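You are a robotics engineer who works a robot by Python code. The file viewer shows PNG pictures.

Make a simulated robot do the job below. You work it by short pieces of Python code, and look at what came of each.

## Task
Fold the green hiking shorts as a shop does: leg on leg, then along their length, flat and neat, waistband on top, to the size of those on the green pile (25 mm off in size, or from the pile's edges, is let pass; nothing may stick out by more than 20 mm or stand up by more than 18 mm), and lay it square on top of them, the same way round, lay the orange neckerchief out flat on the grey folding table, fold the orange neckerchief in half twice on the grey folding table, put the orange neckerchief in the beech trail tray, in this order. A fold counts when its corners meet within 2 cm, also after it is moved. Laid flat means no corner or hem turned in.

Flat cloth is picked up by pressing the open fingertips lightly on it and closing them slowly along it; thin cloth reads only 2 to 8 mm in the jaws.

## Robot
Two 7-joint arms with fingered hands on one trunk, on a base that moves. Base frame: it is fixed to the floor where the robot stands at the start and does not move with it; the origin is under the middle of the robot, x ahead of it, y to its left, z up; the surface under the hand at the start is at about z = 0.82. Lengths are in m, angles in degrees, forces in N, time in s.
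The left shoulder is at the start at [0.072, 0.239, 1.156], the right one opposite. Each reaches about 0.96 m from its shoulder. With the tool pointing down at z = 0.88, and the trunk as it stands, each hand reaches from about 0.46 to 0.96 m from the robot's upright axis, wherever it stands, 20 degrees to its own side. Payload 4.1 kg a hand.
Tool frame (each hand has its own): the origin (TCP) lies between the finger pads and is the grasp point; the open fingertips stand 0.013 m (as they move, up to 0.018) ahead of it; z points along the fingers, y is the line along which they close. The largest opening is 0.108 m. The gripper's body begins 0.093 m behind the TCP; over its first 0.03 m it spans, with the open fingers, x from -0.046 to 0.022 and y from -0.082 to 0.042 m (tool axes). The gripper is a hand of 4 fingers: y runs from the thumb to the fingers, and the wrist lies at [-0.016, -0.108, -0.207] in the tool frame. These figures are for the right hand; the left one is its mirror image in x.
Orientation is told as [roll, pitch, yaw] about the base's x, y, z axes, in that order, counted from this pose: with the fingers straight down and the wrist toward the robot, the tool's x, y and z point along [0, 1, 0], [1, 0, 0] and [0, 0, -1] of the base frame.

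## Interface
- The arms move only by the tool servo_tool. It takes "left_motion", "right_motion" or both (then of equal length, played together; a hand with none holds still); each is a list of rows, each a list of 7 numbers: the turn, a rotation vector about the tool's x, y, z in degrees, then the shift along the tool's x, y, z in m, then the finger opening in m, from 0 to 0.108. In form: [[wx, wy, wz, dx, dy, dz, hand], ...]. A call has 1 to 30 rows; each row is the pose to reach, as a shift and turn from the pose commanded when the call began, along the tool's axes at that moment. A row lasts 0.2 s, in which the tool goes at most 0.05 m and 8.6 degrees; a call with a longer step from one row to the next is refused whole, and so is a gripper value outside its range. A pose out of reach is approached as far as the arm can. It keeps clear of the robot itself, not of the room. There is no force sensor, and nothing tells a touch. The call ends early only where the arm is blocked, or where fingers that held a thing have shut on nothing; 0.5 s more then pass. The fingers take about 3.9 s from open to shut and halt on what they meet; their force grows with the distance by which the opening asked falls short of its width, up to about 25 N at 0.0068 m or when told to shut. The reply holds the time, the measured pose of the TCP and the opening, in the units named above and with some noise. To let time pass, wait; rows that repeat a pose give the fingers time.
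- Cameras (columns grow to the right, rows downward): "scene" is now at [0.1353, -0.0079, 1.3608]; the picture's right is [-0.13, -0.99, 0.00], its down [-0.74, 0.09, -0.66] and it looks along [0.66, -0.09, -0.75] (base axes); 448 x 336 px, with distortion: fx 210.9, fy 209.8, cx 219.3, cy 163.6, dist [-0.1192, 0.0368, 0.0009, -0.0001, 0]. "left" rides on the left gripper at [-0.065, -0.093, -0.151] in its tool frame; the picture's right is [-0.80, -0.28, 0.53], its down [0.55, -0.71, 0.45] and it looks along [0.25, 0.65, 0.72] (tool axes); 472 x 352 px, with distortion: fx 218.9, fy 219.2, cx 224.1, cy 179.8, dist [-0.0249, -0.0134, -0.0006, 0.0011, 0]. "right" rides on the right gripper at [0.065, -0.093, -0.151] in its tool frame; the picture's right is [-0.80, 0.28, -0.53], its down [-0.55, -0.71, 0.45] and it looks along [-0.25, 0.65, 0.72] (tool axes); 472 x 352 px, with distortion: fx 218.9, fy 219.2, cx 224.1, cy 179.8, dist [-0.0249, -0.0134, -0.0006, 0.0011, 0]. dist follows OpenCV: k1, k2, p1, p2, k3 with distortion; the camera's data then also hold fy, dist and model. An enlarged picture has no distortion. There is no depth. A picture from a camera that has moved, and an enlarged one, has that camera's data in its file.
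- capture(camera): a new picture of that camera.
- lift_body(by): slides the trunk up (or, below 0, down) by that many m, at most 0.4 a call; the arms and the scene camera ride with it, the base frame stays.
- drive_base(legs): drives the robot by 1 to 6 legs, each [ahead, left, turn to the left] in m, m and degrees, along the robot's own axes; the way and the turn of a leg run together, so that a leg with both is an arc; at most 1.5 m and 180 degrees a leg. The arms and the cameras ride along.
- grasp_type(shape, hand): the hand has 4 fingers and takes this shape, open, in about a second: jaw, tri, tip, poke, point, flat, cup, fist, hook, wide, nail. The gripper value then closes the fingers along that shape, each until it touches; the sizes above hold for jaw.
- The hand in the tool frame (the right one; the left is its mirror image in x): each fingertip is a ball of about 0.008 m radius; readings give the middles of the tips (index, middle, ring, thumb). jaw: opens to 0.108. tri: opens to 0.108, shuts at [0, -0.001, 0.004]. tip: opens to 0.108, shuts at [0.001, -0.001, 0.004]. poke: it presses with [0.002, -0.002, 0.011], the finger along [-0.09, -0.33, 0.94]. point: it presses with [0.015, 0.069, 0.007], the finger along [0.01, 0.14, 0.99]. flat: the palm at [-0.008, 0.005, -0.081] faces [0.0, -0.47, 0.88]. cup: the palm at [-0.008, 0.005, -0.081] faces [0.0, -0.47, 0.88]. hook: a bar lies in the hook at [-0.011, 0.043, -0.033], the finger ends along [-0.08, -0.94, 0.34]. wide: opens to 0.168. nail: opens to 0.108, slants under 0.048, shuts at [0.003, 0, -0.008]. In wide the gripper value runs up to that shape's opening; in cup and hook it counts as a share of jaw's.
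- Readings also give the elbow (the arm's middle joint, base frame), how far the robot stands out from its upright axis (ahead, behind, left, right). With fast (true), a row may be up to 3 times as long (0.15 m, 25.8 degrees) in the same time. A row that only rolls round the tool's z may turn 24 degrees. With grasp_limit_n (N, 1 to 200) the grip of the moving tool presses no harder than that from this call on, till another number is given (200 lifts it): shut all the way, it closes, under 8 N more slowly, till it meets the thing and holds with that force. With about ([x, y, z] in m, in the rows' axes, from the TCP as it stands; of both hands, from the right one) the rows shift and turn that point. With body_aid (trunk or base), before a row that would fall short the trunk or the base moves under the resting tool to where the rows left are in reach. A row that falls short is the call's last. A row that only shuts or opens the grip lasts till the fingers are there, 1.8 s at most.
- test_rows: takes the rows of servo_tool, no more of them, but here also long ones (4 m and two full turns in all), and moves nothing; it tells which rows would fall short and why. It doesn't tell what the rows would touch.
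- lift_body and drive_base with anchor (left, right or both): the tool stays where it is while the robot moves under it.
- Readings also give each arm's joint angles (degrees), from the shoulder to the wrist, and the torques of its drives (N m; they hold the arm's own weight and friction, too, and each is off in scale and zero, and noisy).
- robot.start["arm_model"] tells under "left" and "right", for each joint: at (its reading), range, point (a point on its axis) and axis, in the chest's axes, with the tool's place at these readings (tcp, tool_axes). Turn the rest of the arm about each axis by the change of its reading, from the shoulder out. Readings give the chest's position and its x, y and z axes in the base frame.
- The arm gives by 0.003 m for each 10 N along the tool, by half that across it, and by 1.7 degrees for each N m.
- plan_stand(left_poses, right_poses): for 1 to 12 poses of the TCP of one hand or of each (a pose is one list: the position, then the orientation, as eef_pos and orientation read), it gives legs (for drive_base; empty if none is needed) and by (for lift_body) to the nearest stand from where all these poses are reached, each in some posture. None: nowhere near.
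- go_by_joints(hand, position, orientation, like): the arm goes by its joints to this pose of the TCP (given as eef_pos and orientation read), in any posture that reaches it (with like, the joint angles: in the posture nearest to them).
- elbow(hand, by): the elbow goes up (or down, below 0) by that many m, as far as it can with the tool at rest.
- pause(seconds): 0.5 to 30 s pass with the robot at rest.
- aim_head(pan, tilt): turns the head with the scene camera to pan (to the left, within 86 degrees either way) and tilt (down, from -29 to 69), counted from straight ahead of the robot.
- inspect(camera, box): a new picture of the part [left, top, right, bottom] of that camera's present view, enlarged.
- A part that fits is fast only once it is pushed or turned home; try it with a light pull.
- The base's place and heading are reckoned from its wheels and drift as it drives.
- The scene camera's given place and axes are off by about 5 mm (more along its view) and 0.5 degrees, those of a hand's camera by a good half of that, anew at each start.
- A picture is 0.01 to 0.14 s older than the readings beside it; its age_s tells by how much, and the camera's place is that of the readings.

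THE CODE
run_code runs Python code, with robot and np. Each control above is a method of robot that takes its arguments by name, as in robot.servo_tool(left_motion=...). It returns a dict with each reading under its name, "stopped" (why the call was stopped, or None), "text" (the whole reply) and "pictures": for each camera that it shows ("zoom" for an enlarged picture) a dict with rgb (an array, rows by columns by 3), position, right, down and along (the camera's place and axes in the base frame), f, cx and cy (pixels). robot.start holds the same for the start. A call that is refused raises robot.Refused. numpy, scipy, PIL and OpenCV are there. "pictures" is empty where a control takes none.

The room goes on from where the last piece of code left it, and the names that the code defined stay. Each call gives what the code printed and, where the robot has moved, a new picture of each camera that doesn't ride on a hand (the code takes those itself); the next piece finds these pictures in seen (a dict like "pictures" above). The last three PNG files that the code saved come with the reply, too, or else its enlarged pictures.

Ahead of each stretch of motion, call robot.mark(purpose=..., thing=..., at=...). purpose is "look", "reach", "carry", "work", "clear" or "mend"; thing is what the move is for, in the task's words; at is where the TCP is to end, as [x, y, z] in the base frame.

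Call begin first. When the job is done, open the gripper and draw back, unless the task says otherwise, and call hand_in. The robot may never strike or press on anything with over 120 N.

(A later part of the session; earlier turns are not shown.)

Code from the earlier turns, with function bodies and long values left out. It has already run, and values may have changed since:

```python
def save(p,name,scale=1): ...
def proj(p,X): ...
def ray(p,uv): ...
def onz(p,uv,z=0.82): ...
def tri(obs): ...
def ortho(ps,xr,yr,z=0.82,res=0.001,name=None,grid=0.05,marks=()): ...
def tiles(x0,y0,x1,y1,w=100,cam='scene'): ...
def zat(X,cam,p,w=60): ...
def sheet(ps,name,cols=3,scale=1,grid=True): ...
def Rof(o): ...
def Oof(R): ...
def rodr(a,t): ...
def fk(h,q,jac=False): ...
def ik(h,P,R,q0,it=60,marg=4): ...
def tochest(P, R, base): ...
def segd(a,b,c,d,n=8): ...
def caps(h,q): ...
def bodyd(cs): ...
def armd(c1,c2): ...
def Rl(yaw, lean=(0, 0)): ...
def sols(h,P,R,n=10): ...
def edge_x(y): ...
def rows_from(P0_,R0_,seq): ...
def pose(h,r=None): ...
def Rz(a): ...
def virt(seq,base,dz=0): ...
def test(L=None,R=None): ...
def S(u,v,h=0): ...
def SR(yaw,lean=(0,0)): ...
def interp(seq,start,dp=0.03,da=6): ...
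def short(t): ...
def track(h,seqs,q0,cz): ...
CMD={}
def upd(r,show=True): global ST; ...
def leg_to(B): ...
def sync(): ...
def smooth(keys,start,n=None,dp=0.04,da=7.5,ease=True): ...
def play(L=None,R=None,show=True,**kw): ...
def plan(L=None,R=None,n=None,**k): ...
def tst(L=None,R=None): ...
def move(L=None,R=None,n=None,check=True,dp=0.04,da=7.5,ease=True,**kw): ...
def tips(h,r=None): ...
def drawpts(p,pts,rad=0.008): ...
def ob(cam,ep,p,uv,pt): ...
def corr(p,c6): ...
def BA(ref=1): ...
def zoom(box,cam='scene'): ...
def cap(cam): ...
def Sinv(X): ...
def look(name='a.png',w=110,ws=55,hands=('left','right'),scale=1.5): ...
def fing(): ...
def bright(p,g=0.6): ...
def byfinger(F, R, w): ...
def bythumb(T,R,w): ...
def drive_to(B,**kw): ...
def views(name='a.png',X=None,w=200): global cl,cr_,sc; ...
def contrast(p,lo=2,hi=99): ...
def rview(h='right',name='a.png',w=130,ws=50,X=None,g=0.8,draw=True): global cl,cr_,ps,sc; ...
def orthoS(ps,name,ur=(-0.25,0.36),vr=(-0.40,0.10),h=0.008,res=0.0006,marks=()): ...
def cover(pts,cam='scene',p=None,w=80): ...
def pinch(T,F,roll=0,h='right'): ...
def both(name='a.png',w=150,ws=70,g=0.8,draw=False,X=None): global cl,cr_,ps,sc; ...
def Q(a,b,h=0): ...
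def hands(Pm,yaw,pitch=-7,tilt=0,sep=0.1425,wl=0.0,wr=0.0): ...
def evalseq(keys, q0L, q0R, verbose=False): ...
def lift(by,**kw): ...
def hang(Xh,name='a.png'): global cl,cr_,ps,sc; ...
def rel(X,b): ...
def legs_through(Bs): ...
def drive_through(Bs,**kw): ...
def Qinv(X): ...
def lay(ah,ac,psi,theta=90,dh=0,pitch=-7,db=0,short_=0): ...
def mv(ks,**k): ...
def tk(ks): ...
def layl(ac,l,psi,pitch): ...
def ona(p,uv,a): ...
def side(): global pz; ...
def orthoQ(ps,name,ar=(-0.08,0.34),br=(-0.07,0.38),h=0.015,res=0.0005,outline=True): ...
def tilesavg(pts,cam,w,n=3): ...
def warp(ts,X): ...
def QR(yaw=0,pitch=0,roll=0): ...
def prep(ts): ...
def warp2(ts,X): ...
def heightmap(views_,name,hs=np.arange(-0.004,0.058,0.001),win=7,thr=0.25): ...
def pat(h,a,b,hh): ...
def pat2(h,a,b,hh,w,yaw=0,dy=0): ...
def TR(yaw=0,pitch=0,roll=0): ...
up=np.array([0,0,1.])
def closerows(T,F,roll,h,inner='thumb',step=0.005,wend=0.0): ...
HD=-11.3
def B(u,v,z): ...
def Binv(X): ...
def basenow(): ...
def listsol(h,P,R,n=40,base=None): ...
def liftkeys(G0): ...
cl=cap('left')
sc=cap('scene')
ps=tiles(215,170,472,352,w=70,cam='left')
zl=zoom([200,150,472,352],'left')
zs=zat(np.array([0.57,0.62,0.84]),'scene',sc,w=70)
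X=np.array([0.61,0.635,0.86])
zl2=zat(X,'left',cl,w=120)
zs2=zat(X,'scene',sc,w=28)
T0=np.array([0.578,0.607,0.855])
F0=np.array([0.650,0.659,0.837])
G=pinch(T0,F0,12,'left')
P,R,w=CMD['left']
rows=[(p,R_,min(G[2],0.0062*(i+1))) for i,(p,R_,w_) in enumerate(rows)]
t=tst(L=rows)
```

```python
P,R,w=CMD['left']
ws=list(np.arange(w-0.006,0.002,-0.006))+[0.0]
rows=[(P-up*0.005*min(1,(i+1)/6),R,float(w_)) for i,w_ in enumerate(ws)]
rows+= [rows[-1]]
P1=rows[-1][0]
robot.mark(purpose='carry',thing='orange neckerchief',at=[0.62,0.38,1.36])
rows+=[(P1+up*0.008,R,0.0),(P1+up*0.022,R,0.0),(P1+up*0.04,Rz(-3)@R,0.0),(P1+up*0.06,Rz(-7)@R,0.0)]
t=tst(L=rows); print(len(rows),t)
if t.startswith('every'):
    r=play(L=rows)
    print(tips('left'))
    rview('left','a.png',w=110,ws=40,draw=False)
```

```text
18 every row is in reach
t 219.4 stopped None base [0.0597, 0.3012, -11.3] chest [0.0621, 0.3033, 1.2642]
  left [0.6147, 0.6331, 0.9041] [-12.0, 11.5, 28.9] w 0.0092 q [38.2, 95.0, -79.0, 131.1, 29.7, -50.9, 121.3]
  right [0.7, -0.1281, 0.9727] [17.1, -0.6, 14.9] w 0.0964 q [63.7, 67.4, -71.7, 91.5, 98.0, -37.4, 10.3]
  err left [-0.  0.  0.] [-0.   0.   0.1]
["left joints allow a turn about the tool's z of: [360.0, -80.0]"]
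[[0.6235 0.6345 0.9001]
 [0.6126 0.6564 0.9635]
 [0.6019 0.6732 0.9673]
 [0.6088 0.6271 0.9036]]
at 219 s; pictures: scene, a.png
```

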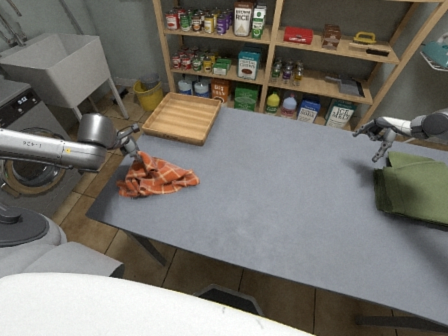

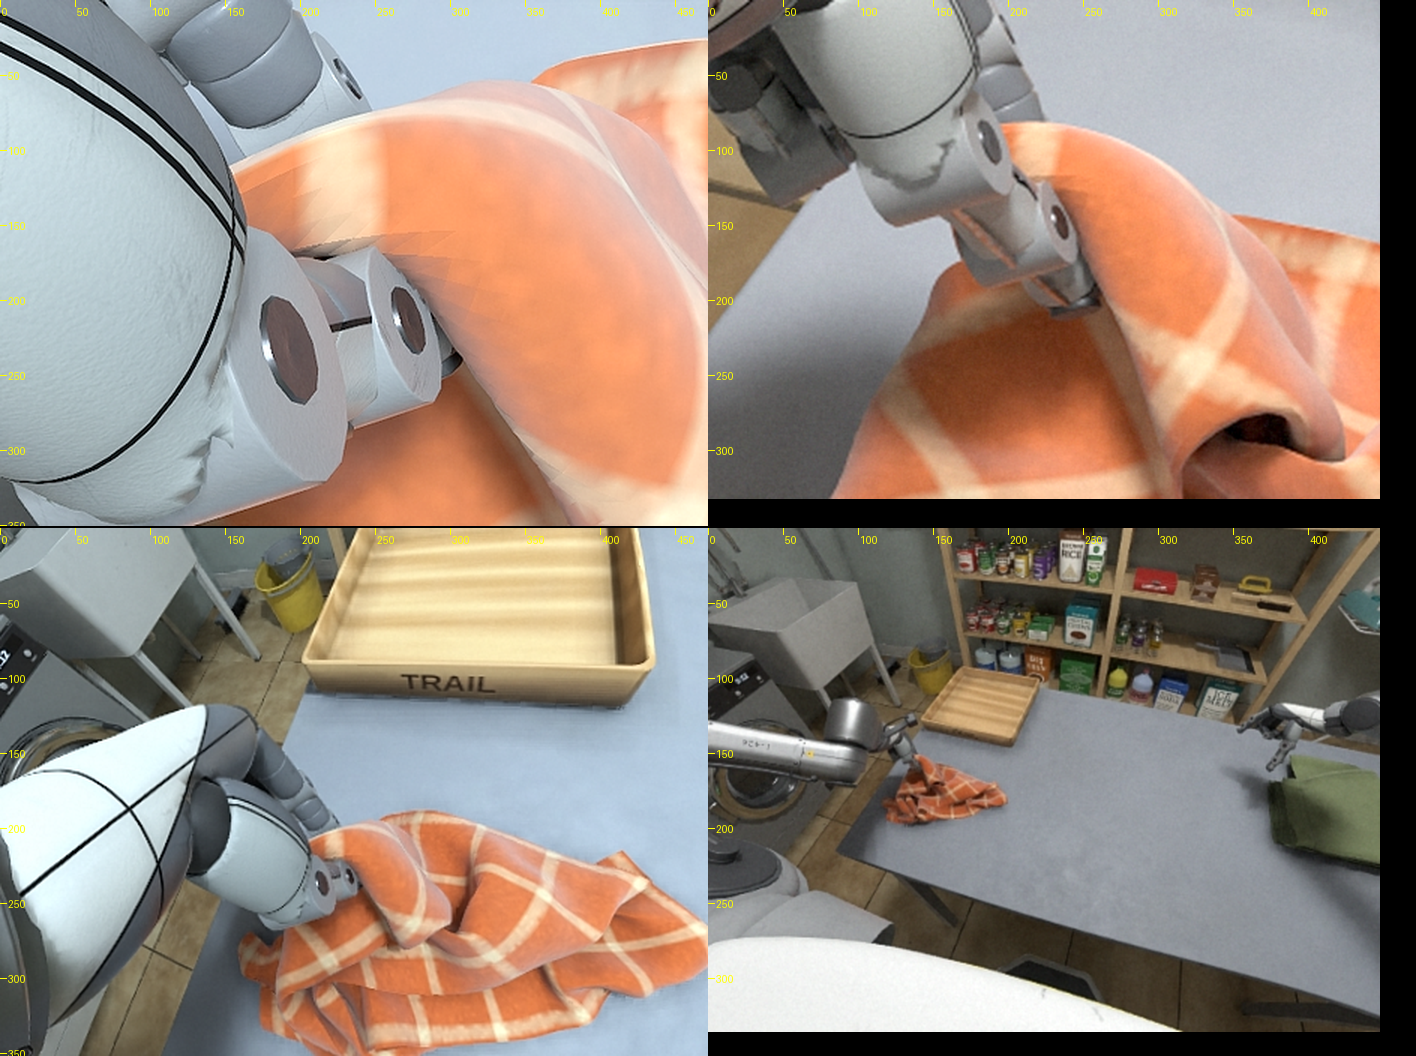

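```python
TRAYPIC=[cap('left'),cap('scene')]+tiles(190,0,450,130,w=130,cam='left')
P,R,w=CMD['left']
keysL=[(np.array([0.612,0.605,1.00]),TR(18,-5,-12),0.0),(np.array([0.615,0.52,1.14]),TR(0,12,-12),0.0),(B(0.575,0.20,1.28),TR(-14,30,-12),0.0),(B(0.59,0.13,1.37),TR(-22,40,-12),0.0)]
rows=smooth(keysL,CMD['left'],dp=0.032,da=6)
keysR=[(B(0.56,-0.19,1.05),TR(HD+22,8,35),0.06)]
rowsR=smooth(keysR,CMD['right'],n=len(rows))
t=tst(L=rows,R=rowsR); print(len(rows),t)
if t.startswith('every'):
    r=play(L=rows,R=rowsR)
    print(tips('left'))
    sc=cap('scene'); cl=cap('left'); cr_=cap('right')
    sheet([sc,cl,cr_],'now.png',2,2)
```

```text
21 left hand would fall short: row 8, 9, 10, 11, 12, 13, 14, 15, 16, 17, 18, 19, 20, 21 (row 8: joint 4, 6 at its end (1 is at the shoulder); short by 0.035 m and 5.0 degrees; another posture of the arm reaches the last pose; with body_aid the robot looks for a place from which the rows are in reach)
at 219 s; pictures: scene, 1100_zoom.png, 1101_zoom.png, 1102_zoom.png
```

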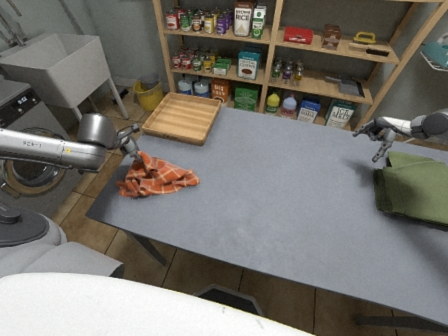

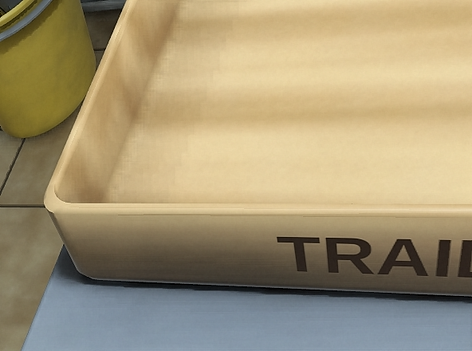

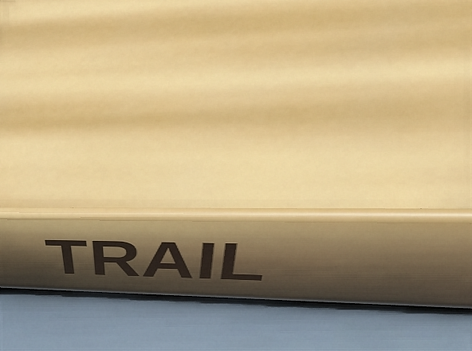

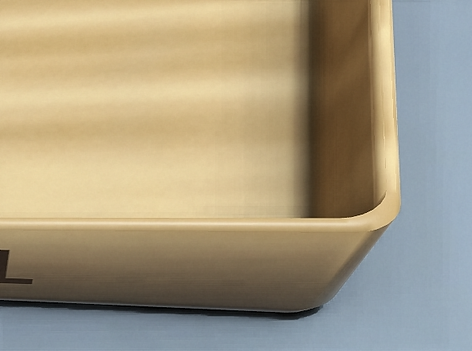

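```python
def okk(t): return t.startswith('every')
cands={
'a':[(np.array([0.62,0.61,0.99]),TR(8,-5,-14),0.0),(np.array([0.645,0.52,1.12]),TR(-16,4,-16),0.0),(B(0.63,0.19,1.27),TR(-28,16,-18),0.0),(B(0.65,0.12,1.37),TR(-30,28,-18),0.0)],
'b':[(np.array([0.62,0.61,0.99]),TR(8,-5,-14),0.0),(np.array([0.655,0.50,1.12]),TR(-16,0,-14),0.0),(B(0.66,0.17,1.27),TR(-28,10,-14),0.0),(B(0.68,0.11,1.37),TR(-30,22,-14),0.0)],
}
for k,v in cands.items():
    rows=smooth(v,CMD['left'],dp=0.032,da=6.5)
    rowsR=smooth(keysR,CMD['right'],n=len(rows))
    print(k,len(rows),tst(L=rows,R=rowsR))
    listsol('left',v[-1][0],v[-1][1],n=12)
```

```text
a 23 every row is in reach
   [ 79  70 -47 122  65 -54  65] [0.33 0.52 0.08]
   [ 70  60 -31 121  63 -67  59] [0.37 0.49 0.02]
   [ 65  45 -15 121  58 -84  50] [ 0.41  0.43 -0.05]
   [-43 143  55 114  62 -14  88] [0.23 0.47 0.25]
   [-61 140  79 114  68 -26  75] [0.25 0.49 0.21]
b 23 every row is in reach
   [ 85  64 -48 114  70 -63  59] [0.37 0.48 0.09]
   [ 76  55 -33 113  65 -76  54] [0.4  0.46 0.03]
   [ 70  40 -17 112  57 -91  46] [ 0.43  0.4  -0.03]
at 219 s; pictures: scene
```

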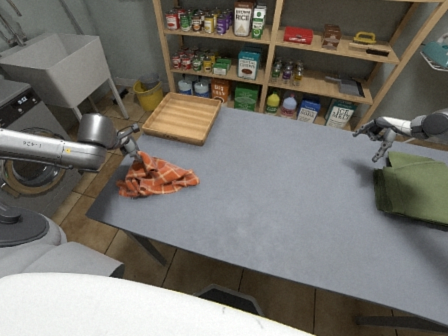

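```python
rows=smooth(cands['a'],CMD['left'],dp=0.032,da=6.5)
keysR=[(B(0.62,-0.18,1.06),TR(HD+22,8,35),0.06)]
rowsR=smooth(keysR,CMD['right'],n=len(rows))
t=tst(L=rows,R=rowsR); print(t)
if okk(t):
    r=play(L=rows,R=rowsR)
    if not r['stopped']:
        r=robot.aim_head(pan=4,tilt=38); upd(r,False)
    sc=cap('scene'); cl=cap('left'); cr_=cap('right')
    sheet([sc,cl,cr_],'now.png',2,2)
```

```text
every row is in reach
t 225.2 stopped None base [0.0597, 0.3012, -11.3] chest [0.0623, 0.3024, 1.2634]
  left [0.7195, 0.2919, 1.3697] [-18.2, -28.3, -29.7] w 0.0063 q [86.6, 75.0, -57.9, 123.3, 63.7, -47.5, 69.9]
  right [0.6332, 0.0025, 1.0593] [35.1, -7.8, 10.9] w 0.0617 q [61.3, 76.4, -69.5, 118.6, 85.7, -22.8, 42.5]
  err left [-0.0011  0.0004 -0.0003] [-0.3 -0.2  0.2]
  err right [ 0.0008 -0.0007 -0.0007] [0.1 0.2 0.2]
["left joints allow a turn about the tool's z of: [210.0, -120.0]", "right joints allow a turn about the tool's z of: [180.0, 0.0]"]
at 227 s; pictures: scene, now.png
```

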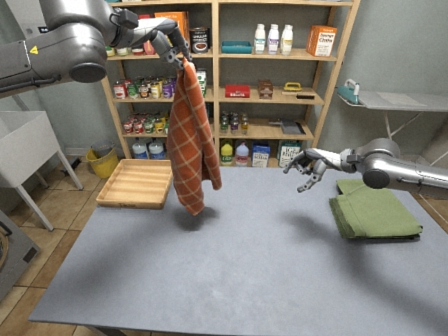

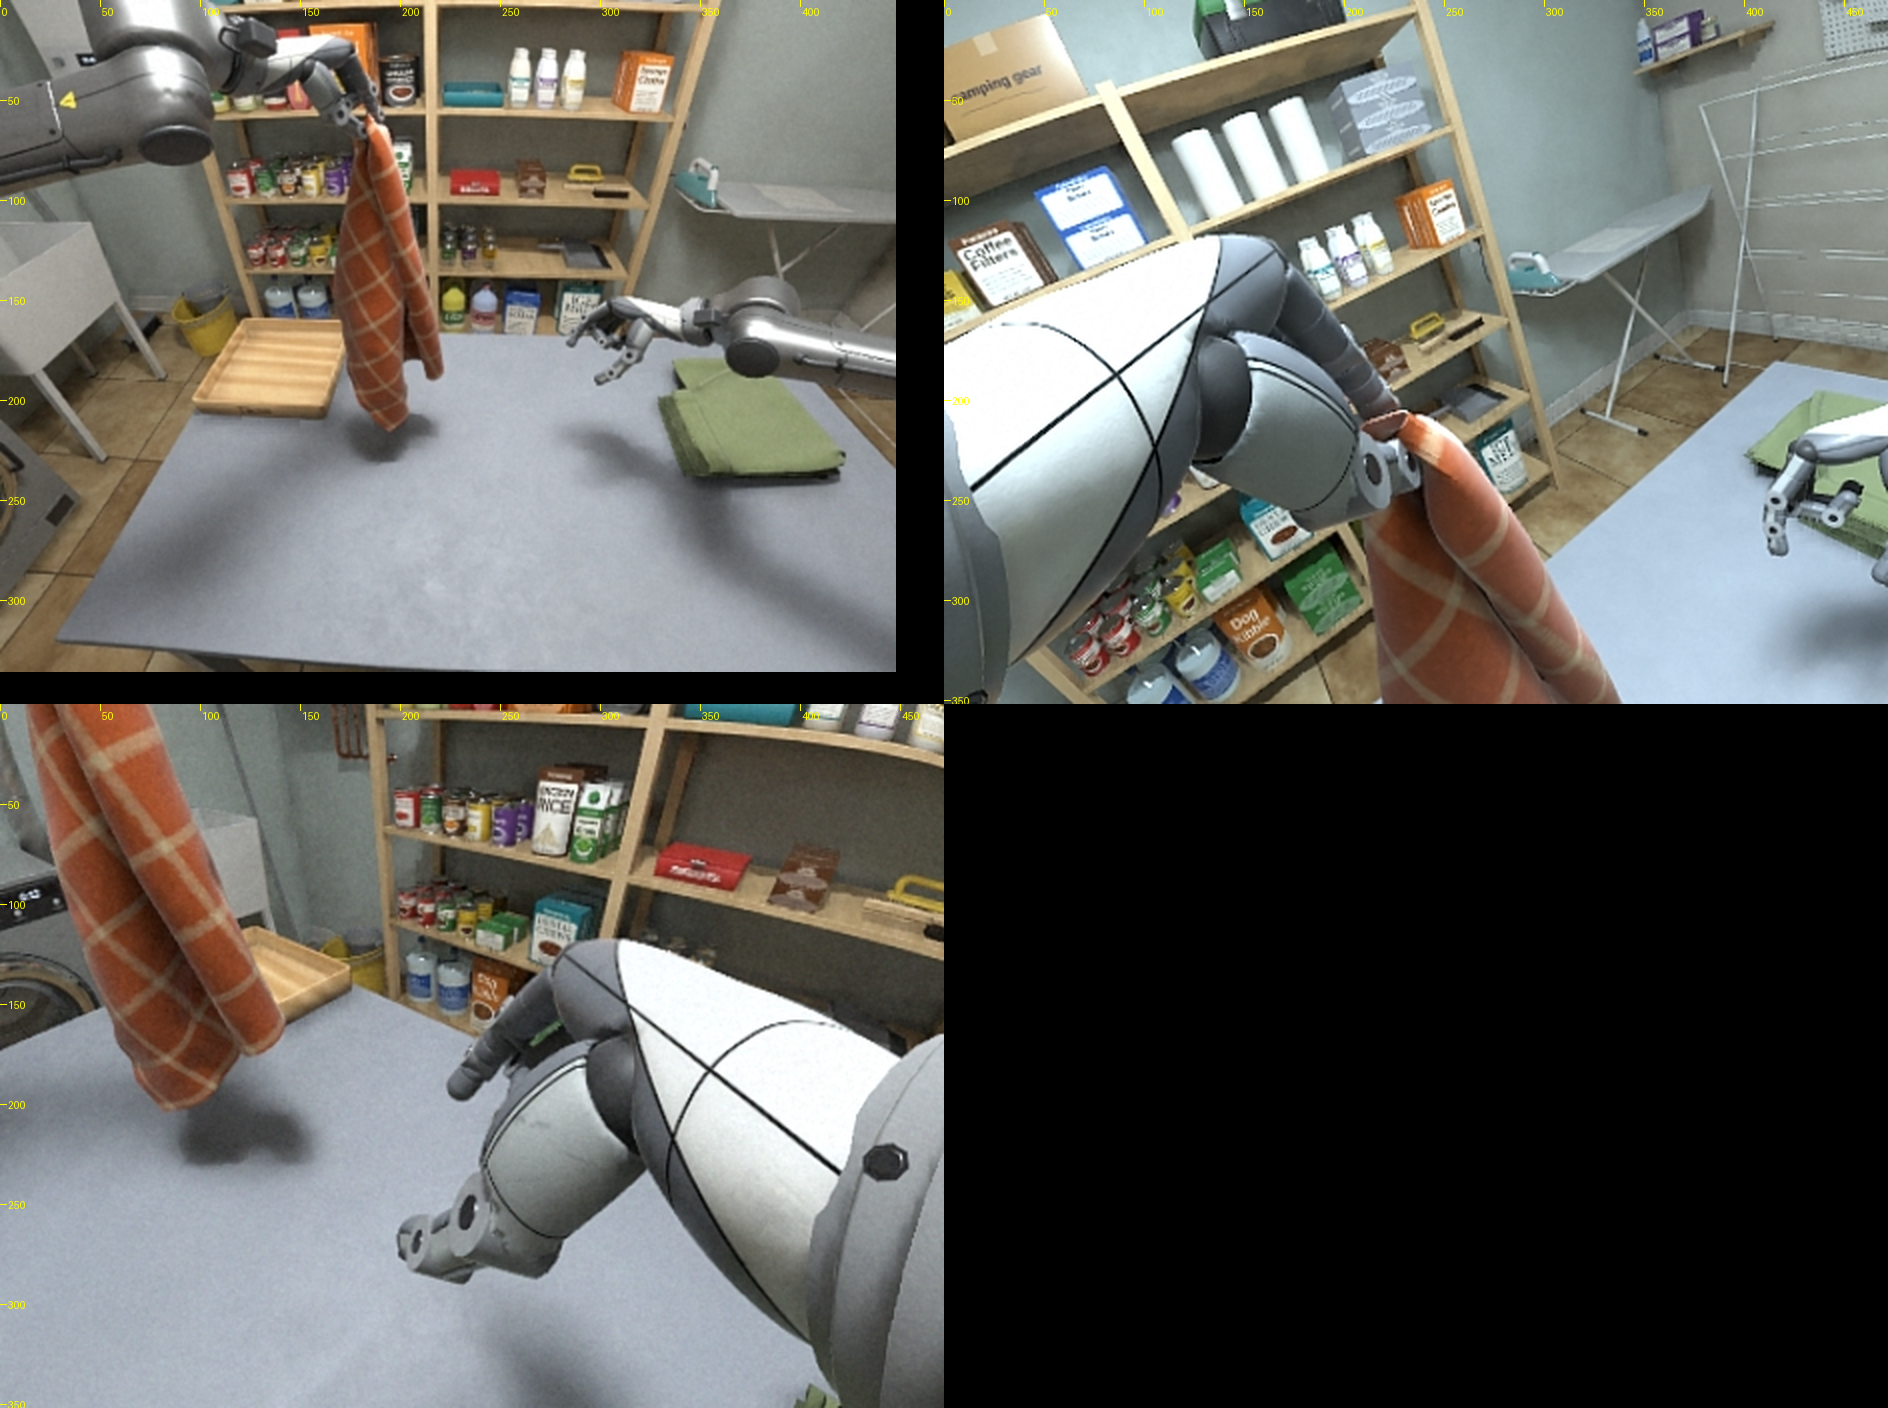

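```python
Pl=pose('left')[0]
zA=zat(Pl,'left',cl,w=90); zB=zat(Pl-up*0.02,'scene',sc,w=45)
zC=zoom([150,130,240,220],'scene'); zD=zoom([30,80,170,215],'right')
zE=zoom([150,50,240,140],'scene'); zF=zoom([0,0,140,110],'right')
sheet([zA,zB,zC,zD,zE,zF],'a.png',2,1.8)
```

```text
at 227 s; pictures: a.png
```

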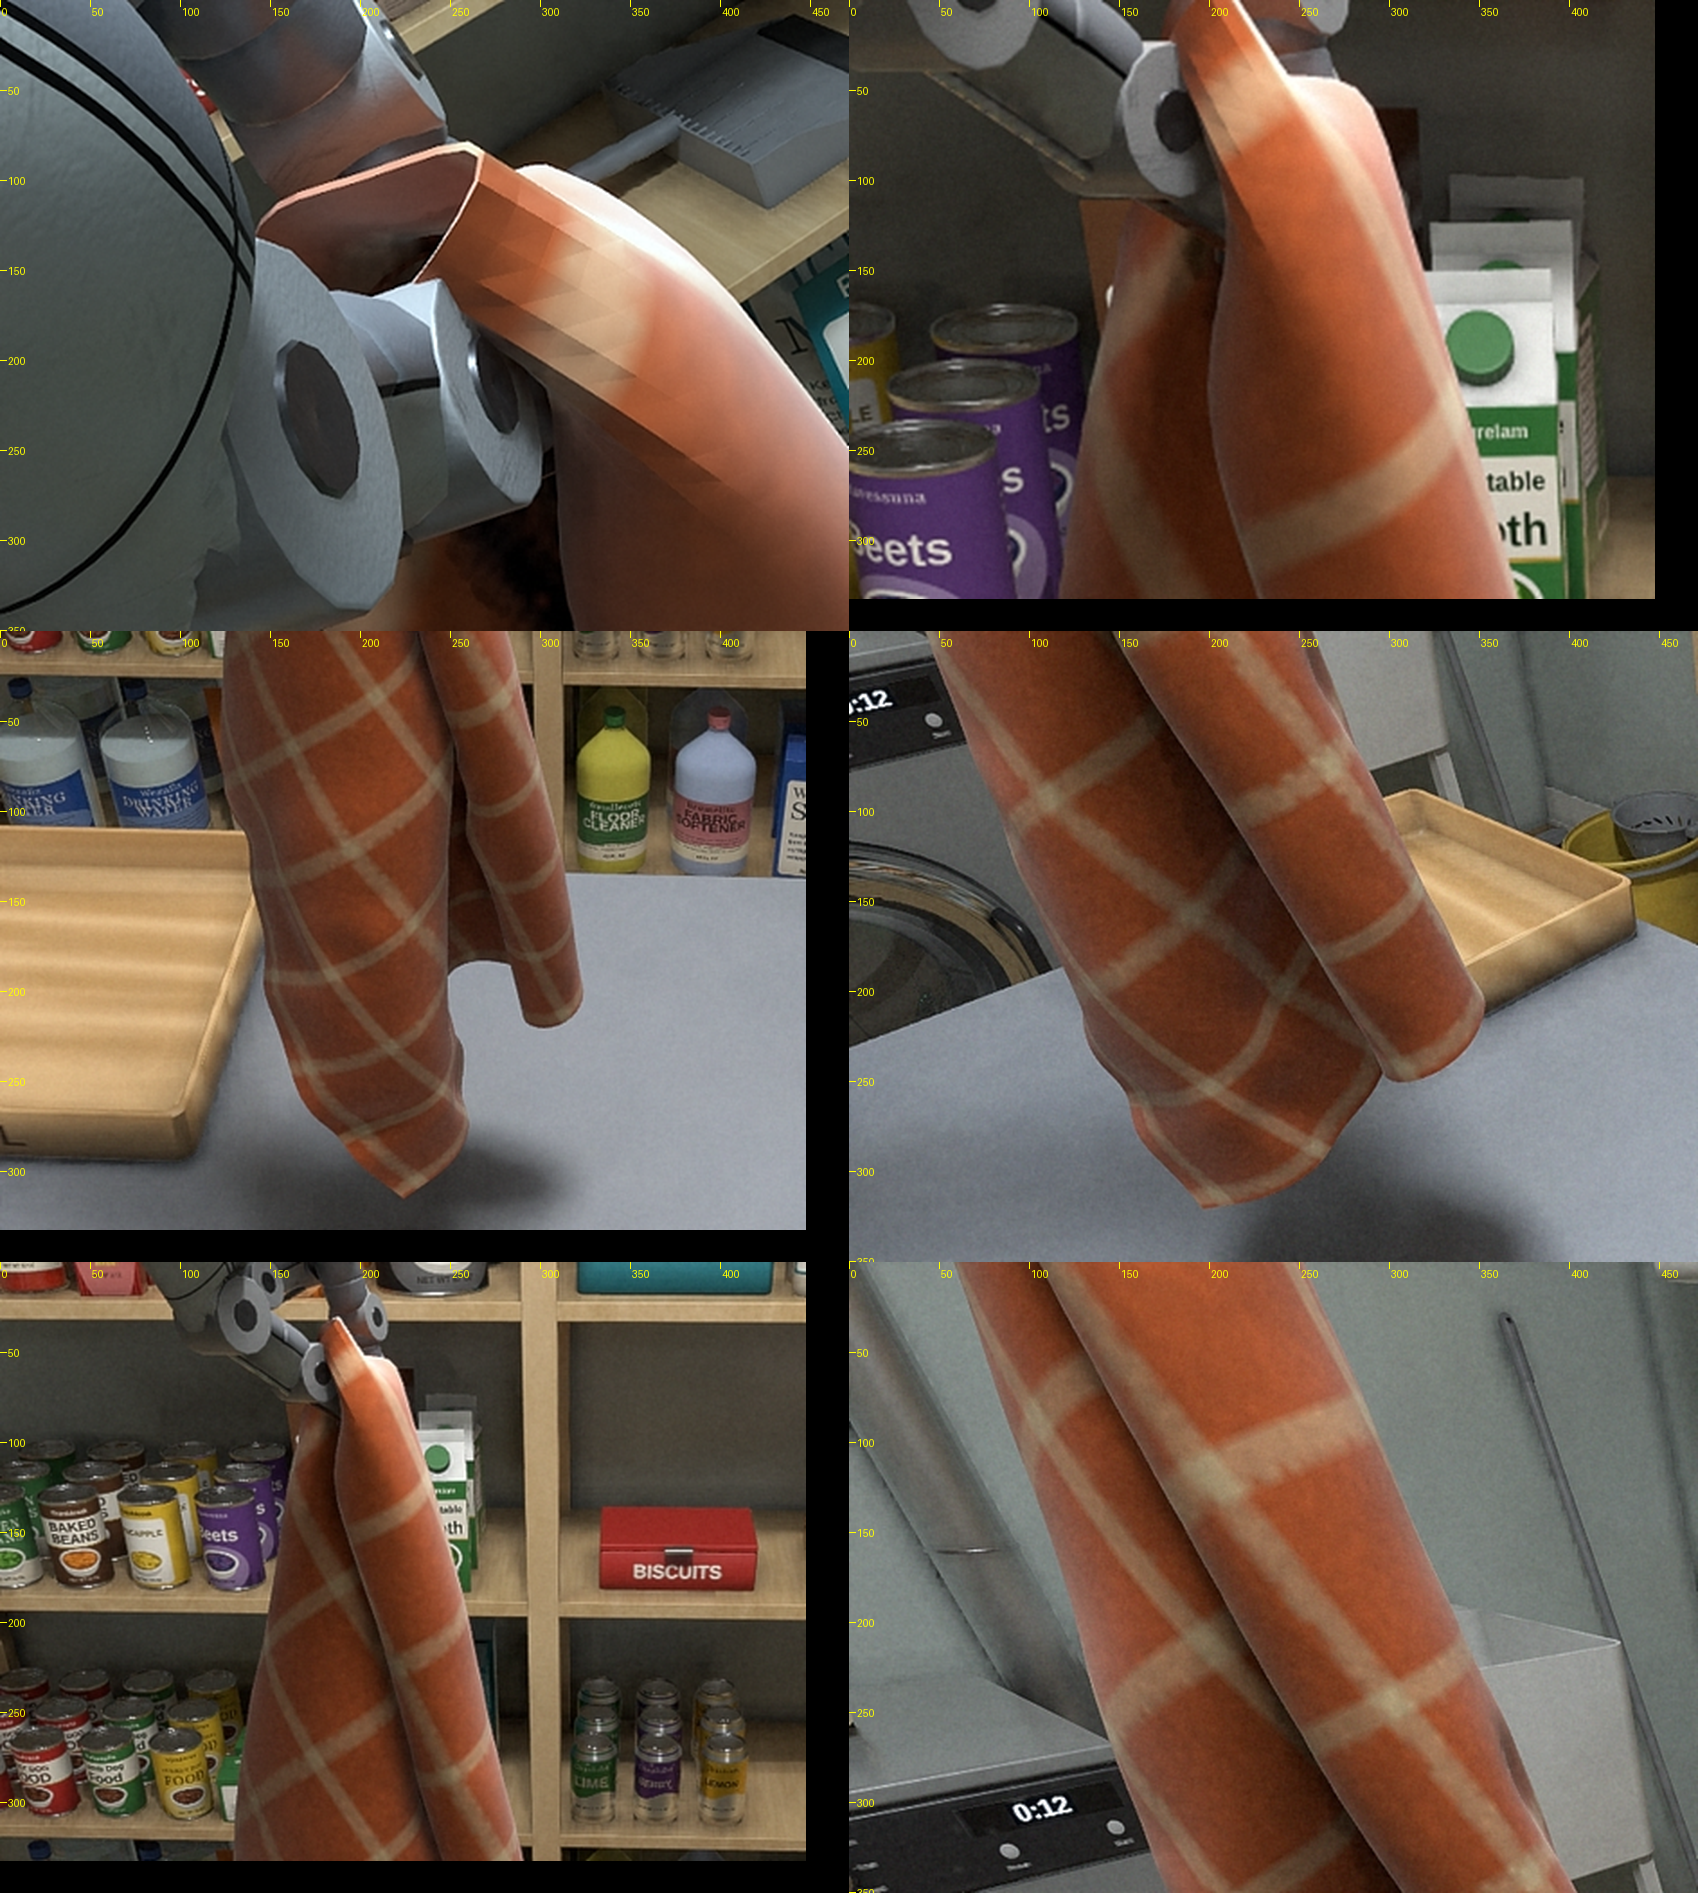

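```python
X,e=tri([(zC,(224,314)),(zD,(196,320))]); print(X,e,Binv(X))
zs=zat(X+up*0.035,'scene',sc,w=36); zr=zat(X+up*0.035,'right',cr_,w=80)
for z_ in (zs,zr):
    b=bright(z_,0.7); z_['rgb']=b['rgb'] if isinstance(b,dict) else b
sheet([zs,zr],'a.png',2,2)
print(zs['position'],zr['position'])
```

```text
[0.6538 0.3092 0.912 ] [array([0. , 0.1]), array([ 0. , -0.2])] [0.581  0.1243 0.912 ]
[0.2019 0.283  1.4878] [ 0.5262 -0.0537  1.2066]
at 227 s; pictures: a.png
```

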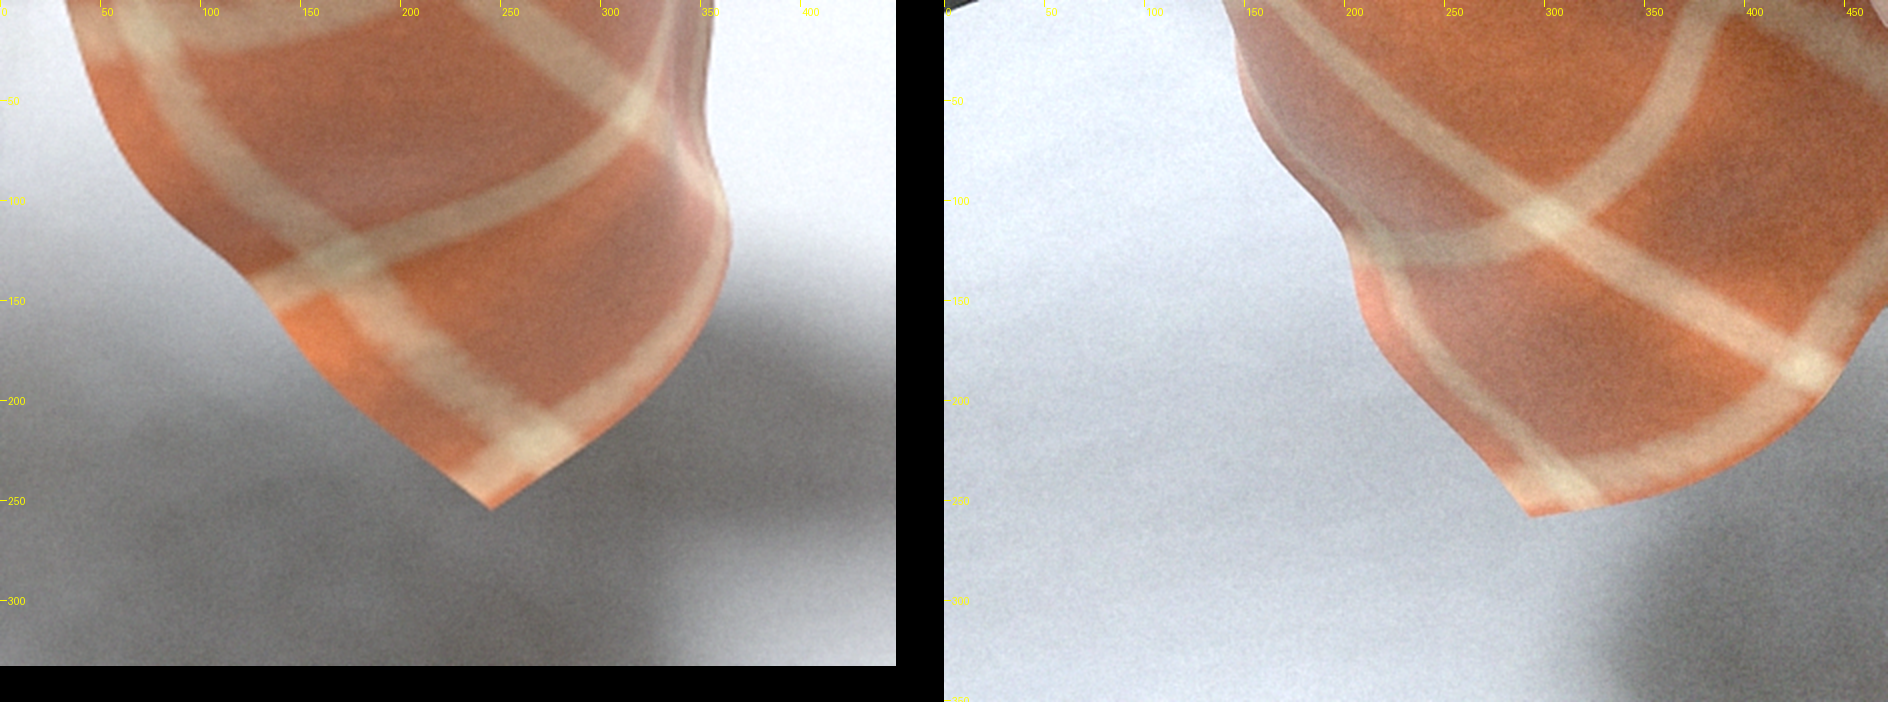

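```python
pp={}
for nm,a,b in [('corner',(245,254),(294,258)),('c00',(268,219),(310,241)),('c10',(170,130),(219,120)),('c11',(318,57),(302,108)),('c01',(360,103),(432,184)),('e1',(131,148),(203,124))]:
    X,e=tri([(zs,a),(zr,b)]); pp[nm]=X; print(nm,X.round(4),Binv(X).round(3),np.round(e,1).tolist())
for a,b in [('c00','c10'),('c00','c01'),('c10','c11'),('c01','c11'),('corner','c00')]: print(a,b,np.linalg.norm(pp[a]-pp[b]).round(4))
n=np.cross(pp['c10']-pp['corner'],pp['c11']-pp['corner']); n/=np.linalg.norm(n); print('normal',n, Rz(-HD)@n)
print(np.linalg.norm(pp['corner']-pose('left')[0]))
X,e=tri([(zC,(303,217)),(zD,(308,247))]); print('tube',X,e,np.linalg.norm(X-pose('left')[0]))
```

```text
corner [0.654  0.3093 0.9105] [0.581 0.124 0.91 ] [[0.1, 0.2], [0.1, -0.2]]
c00 [0.6583 0.302  0.9187] [0.587 0.118 0.919] [[0.5, 1.5], [0.4, -1.3]]
c10 [0.661  0.3258 0.9583] [0.585 0.142 0.958] [[-0.3, -1.3], [-0.4, 1.1]]
c11 [0.6673 0.2844 0.9746] [0.599 0.103 0.975] [[-0.4, -1.8], [-0.5, 1.5]]
c01 [0.6877 0.2737 0.9313] [0.621 0.096 0.931] [[-0.7, -2.5], [-0.6, 2.2]]
e1 [0.6604 0.3368 0.953 ] [0.582 0.153 0.953] [[-0.1, -0.6], [-0.1, 0.5]]
c00 c10 0.0463
c00 c01 0.0427
c10 c11 0.0449
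c01 c11 0.049
corner c00 0.0118
normal [ 0.9817  0.082  -0.1716] [ 0.9466  0.2728 -0.1716]
0.4642379698441464
tube [0.707  0.2283 0.9744] [array([0.1, 0.4]), array([ 0.1, -0.5])] 0.40052812716662106
at 227 s; pictures: none, as the robot has not moved
```

```python
dL=np.array([-0.005,-0.04,0.08])
PL,RL,_=CMD['left']
kL=[(PL+dL,TR(-30,33,-18),0.0)]
grip=pp['corner']+np.array([0.005,-0.004,0.022])+dL
print(grip)
for yaw,roll in [(10,85),(0,85),(20,85),(10,100)]:
    Rg=TR(yaw,0,roll)
    pre=grip-Rg[:,2]*0.085-up*0.045
    kR=[(pre,Rg,0.05),(grip-up*0.04,Rg,0.05),(grip,Rg,0.05),(B(0.63,-0.05,1.2),TR(5,10,65),0.0),(B(0.65,-0.04,1.45),TR(10,30,30),0.0)]
    rowsR=smooth(kR,CMD['right'],n=30)
    print(yaw,roll,tst(R=rowsR))
    listsol('right',grip,Rg,n=10)
print(tst(L=smooth(kL,CMD['left'])))
```

```text
[0.654  0.2653 1.0125]
10 85 every row is in reach
   [  64   43  -79   87 -156  -20  -44] [ 0.41 -0.41 -0.09]
0 85 every row is in reach
   [  56   43  -71   92 -142   -9  -64] [ 0.38 -0.43 -0.13]
   [  53   43  -67   95 -159   -5  -48] [ 0.38 -0.43 -0.14]
   [  28   26  -41   88  -70   22 -166] [ 0.28 -0.37 -0.3 ]
   [  19    4  -11   87  -99   50 -161] [ 0.22 -0.25 -0.35]
20 85 every row is in reach
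10 100 every row is in reach
   [  75   35 -110   74 -111  -53  -66] [ 0.45 -0.35 -0.06]
   [  66   37  -93   76 -128  -42  -59] [ 0.42 -0.38 -0.1 ]
   [  54   38  -71   81 -157  -31  -42] [ 0.39 -0.4  -0.16]
every row is in reach
at 227 s; pictures: scene
```

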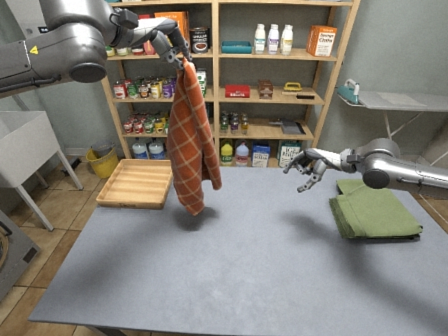

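```python
Rg=TR(10,0,85)
pre=grip-Rg[:,2]*0.075-up*0.04
robot.mark(purpose='reach',thing='orange neckerchief',at=[float(v) for v in grip])
rowsR=smooth([(pre,Rg,0.05)],CMD['right'],n=11)
rowsL=smooth(kL,CMD['left'],n=9)
t=tst(L=rowsL,R=rowsR); print(t)
if okk(t):
    r=play(L=rowsL,R=rowsR)
    sc=cap('scene'); cr_=cap('right')
    zs=zat(grip+up*0.01,'scene',sc,w=60); zr=zat(grip,'right',cr_,w=130)
    sheet([zs,zr,sc,cr_],'a.png',2,2)
    print(tips('right'))
```

```text
every row is in reach
t 230.1 stopped None base [0.0597, 0.3012, -11.3] chest [0.0626, 0.3026, 1.264]
  left [0.7143, 0.2526, 1.4496] [-17.9, -33.0, -29.9] w 0.0063 q [95.2, 69.4, -57.0, 118.2, 64.2, -51.8, 70.8]
  right [0.6673, 0.1914, 0.9787] [85.0, 0.0, 9.9] w 0.0512 q [37.5, 37.9, -43.1, 92.4, 127.2, -30.2, 12.6]
  err left [-0.0013  0.0011 -0.0004] [ 0.1 -0.   0.2]
  err right [ 0.0003 -0.0004 -0.0003] [-0.  -0.  -0.1]
["left joints allow a turn about the tool's z of: [210.0, -160.0]", "right joints allow a turn about the tool's z of: [150.0, -80.0]"]
[[0.6982 0.2011 0.9784]
 [0.672  0.1399 0.9737]
 [0.67   0.1296 0.9566]
 [0.6345 0.1891 0.9753]]
at 232 s; pictures: scene, a.png
```

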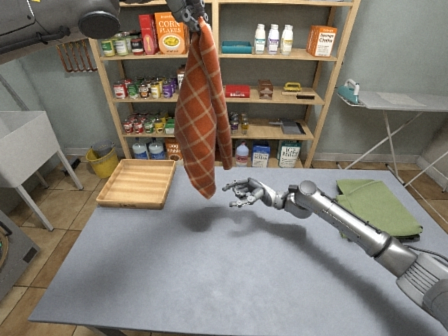

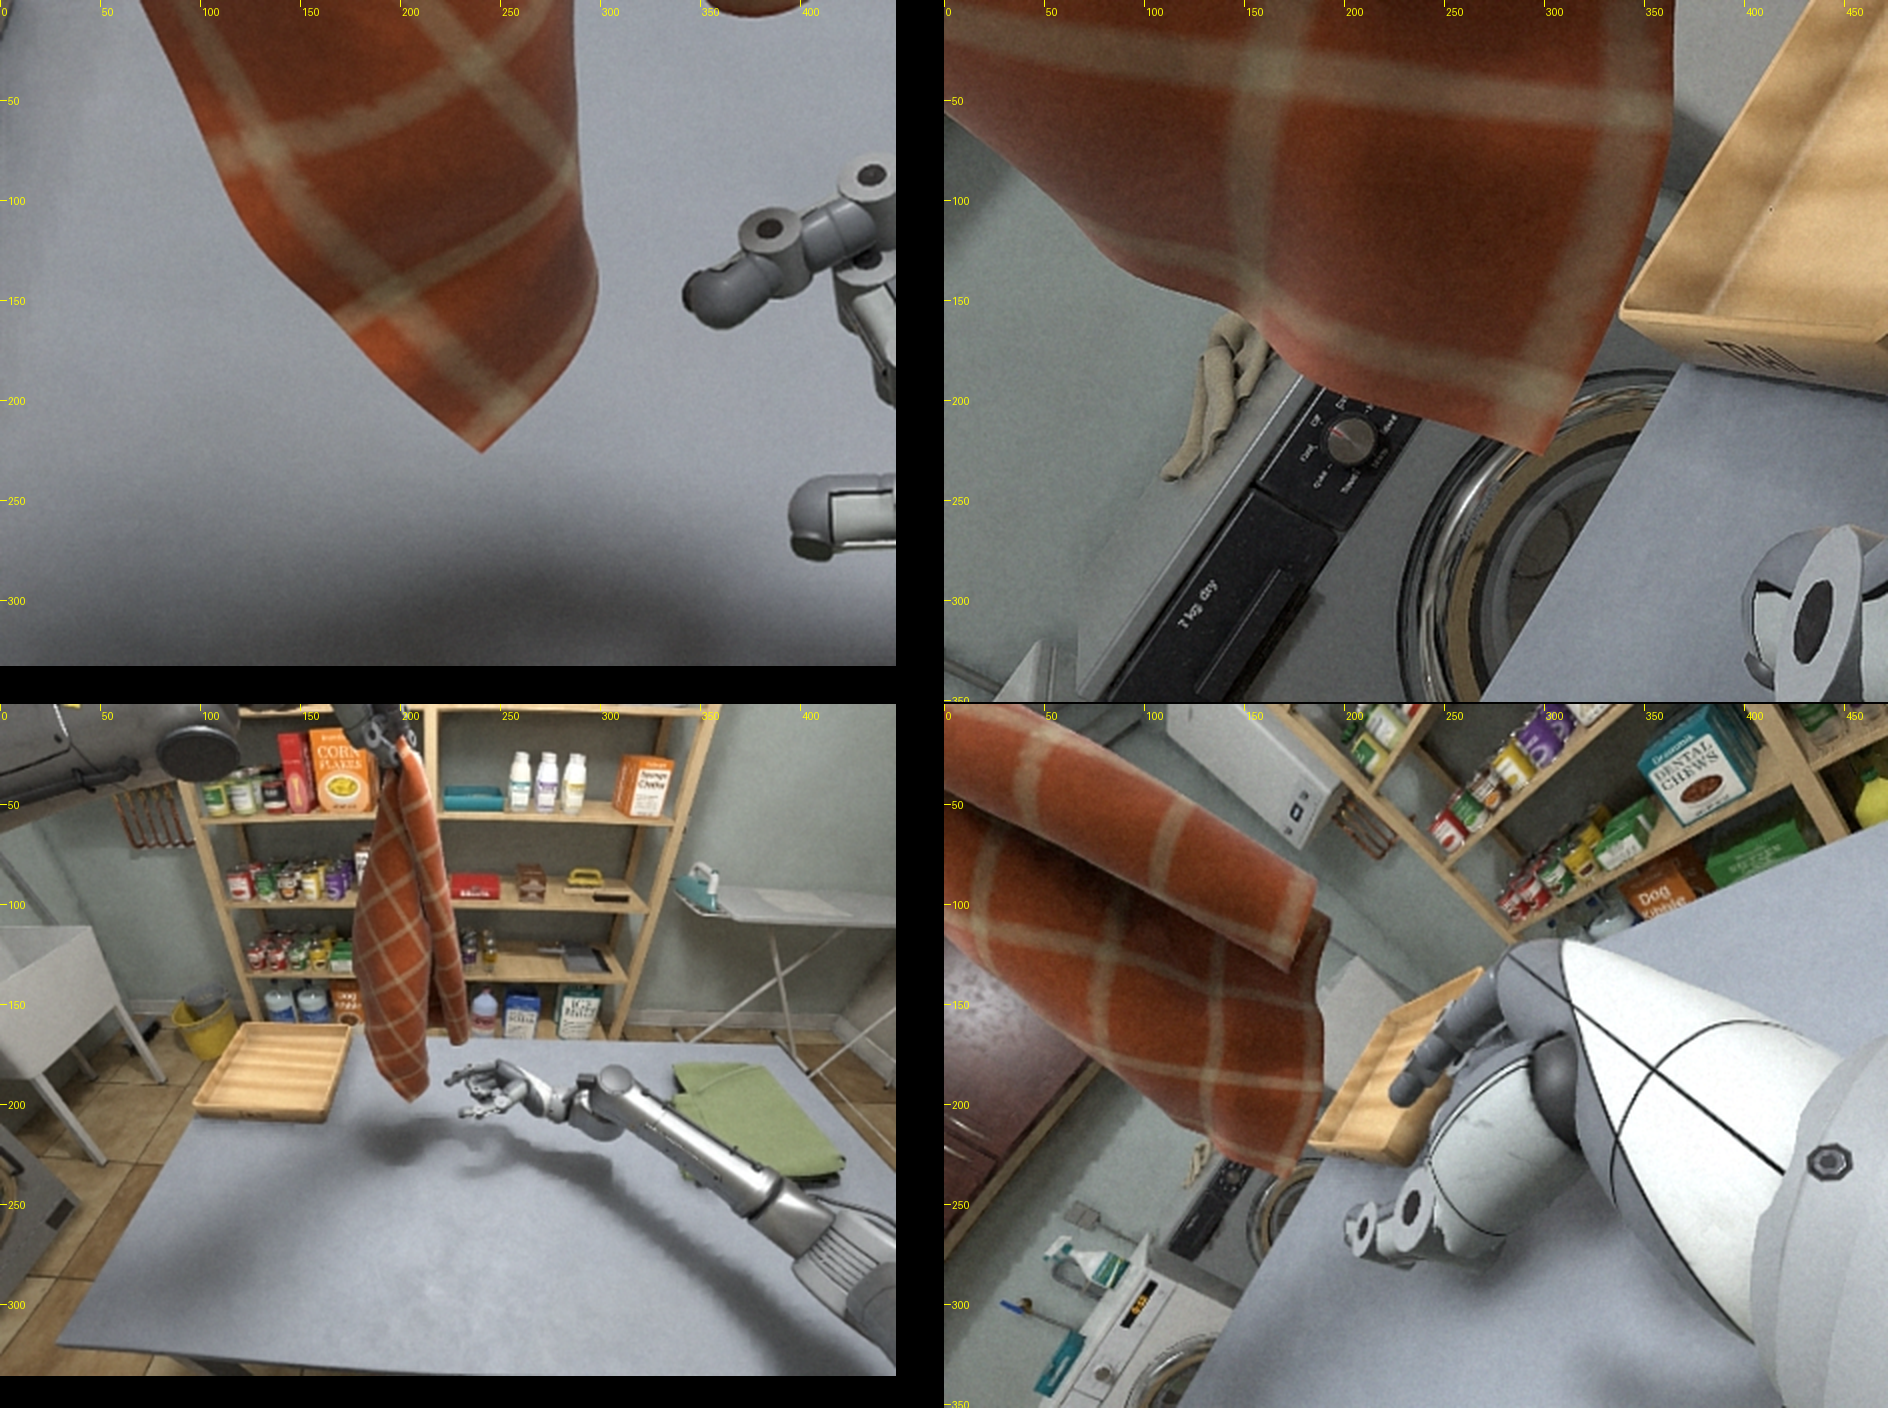

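```python
zs_old,zr_old=zs,zr
sc=cap('scene'); cr_=cap('right')
zs=zat(grip+up*0.01,'scene',sc,w=60); zr=zat(grip,'right',cr_,w=130)
sheet([zs,zr],'a.png',2,2)
```

```text
at 232 s; pictures: a.png
```

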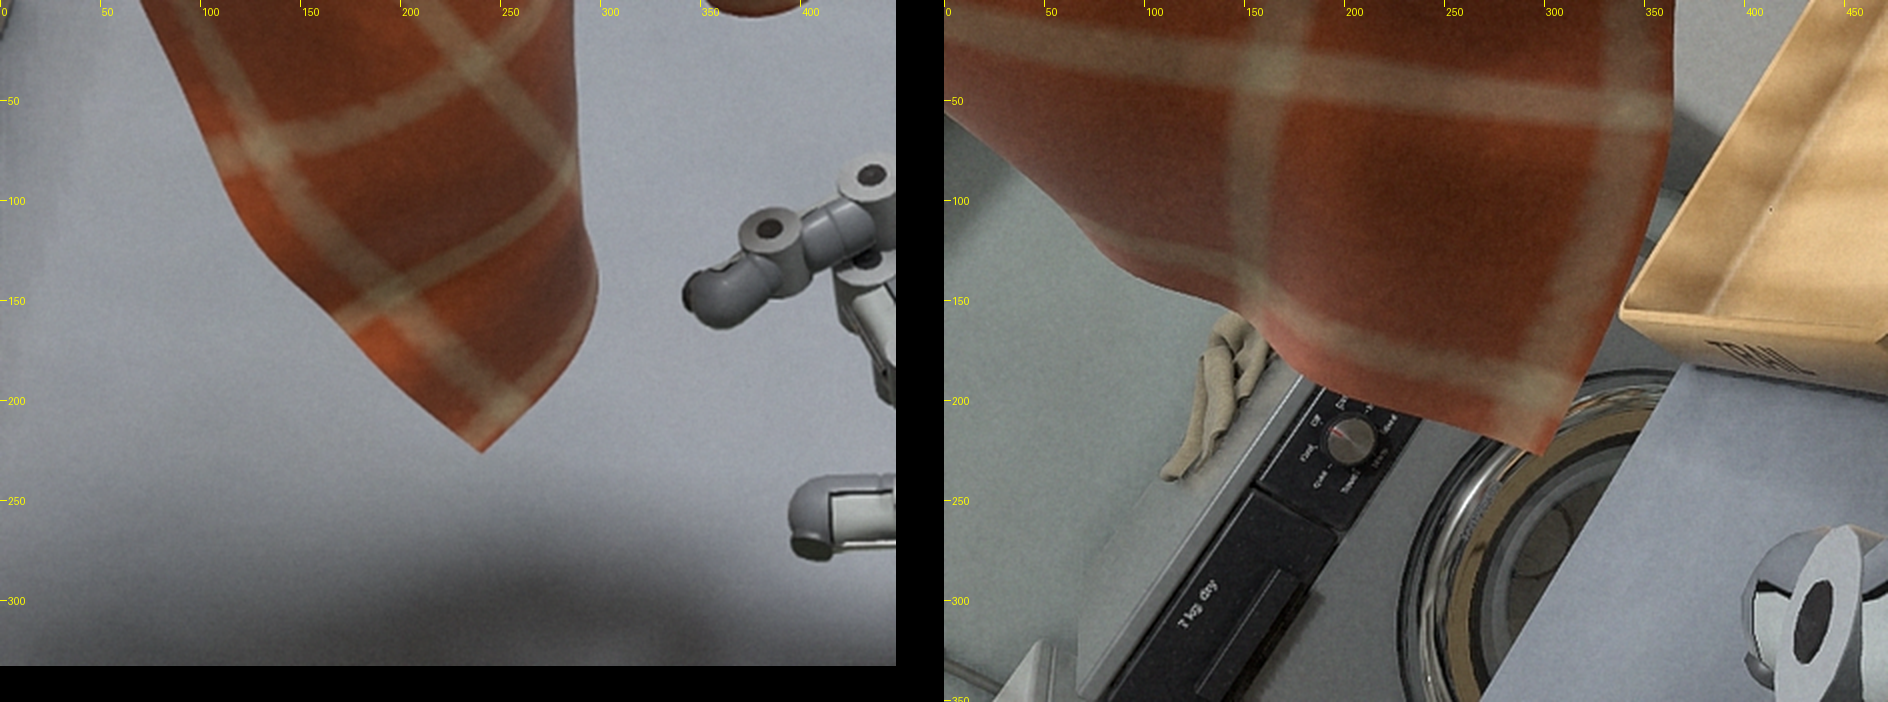

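```python
pp={}
for nm,a,b in [('corner',(241,226),(299,227)),('c00',(252,204),(297,193)),('c10',(194,148),(155,149)),('c11',(281,84),(162,36)),('c01',(296,128),(343,56)),('e1',(170,166),(155,163))]:
    X,e=tri([(zs,a),(zr,b)]); pp[nm]=X; print(nm,X.round(4),np.round(e,1).tolist())
n=np.cross(pp['c10']-pp['c00'],pp['c01']-pp['c00']); n/=np.linalg.norm(n); print('normal',n)
print(proj(zs,tips('right')[0]),proj(zs,tips('right')[3]))
```

```text
corner [0.6493 0.2614 0.9903] [[0.0, 0.4], [-0.1, -0.6]]
c00 [0.6557 0.2558 0.9971] [[-0.1, -0.7], [0.2, 1.1]]
c10 [0.6515 0.279  1.0365] [[-0.0, 2.8], [-0.7, -3.7]]
c11 [0.6681 0.2408 1.054 ] [[0.0, -0.3], [0.1, 0.4]]
c01 [0.688  0.2326 1.0105] [[0.3, -4.4], [1.3, 6.7]]
e1 [0.6489 0.2892 1.0321] [[-0.0, -1.0], [0.2, 1.3]]
normal [ 0.6375  0.692  -0.3387]
[361.8667 151.7631] [411.2319 258.7111]
at 232 s; pictures: none, as the robot has not moved
```

```python
Xp=np.array([0.6605,0.2567,1.0145]); Rg=TR(28,0,85)
Pg=Xp-Rg@np.array([0,0,0.004])
robot.mark(purpose='reach',thing='orange neckerchief',at=[float(v) for v in Pg])
rowsR=smooth([(Pg-Rg[:,2]*0.025-up*0.027,TR(24,0,85),0.05),(Pg,Rg,0.044)],CMD['right'],n=7)
rowsR+=[(Pg,Rg,w_) for w_ in (0.036,0.028,0.02,0.012,0.004,0.0,0.0)]
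t=tst(R=rowsR); print(t)
if okk(t):
    r=play(R=rowsR)
    rview('right','a.png',w=110,ws=40,draw=False)
    print(tips('right'))
```

```text
every row is in reach
t 237.3 stopped None base [0.0597, 0.3012, -11.3] chest [0.0632, 0.3031, 1.2638]
  left [0.7147, 0.2533, 1.4494] [-18.0, -33.0, -29.9] w 0.0063 q [95.2, 69.5, -56.9, 118.2, 64.2, -51.9, 70.8]
  right [0.6631, 0.2527, 1.0142] [85.1, 0.2, 27.9] w 0.0079 q [46.8, 29.7, -42.6, 81.4, 130.7, -49.2, 10.5]
  err right [ 0.0007 -0.0005 -0.0006] [-0.   0.2 -0.1]
["right joints allow a turn about the tool's z of: [130.0, -60.0]"]
[[0.6685 0.2591 1.0179]
 [0.691  0.1958 1.0104]
 [0.6933 0.1858 0.9921]
 [0.6564 0.2506 1.0156]]
at 238 s; pictures: scene, a.png
```

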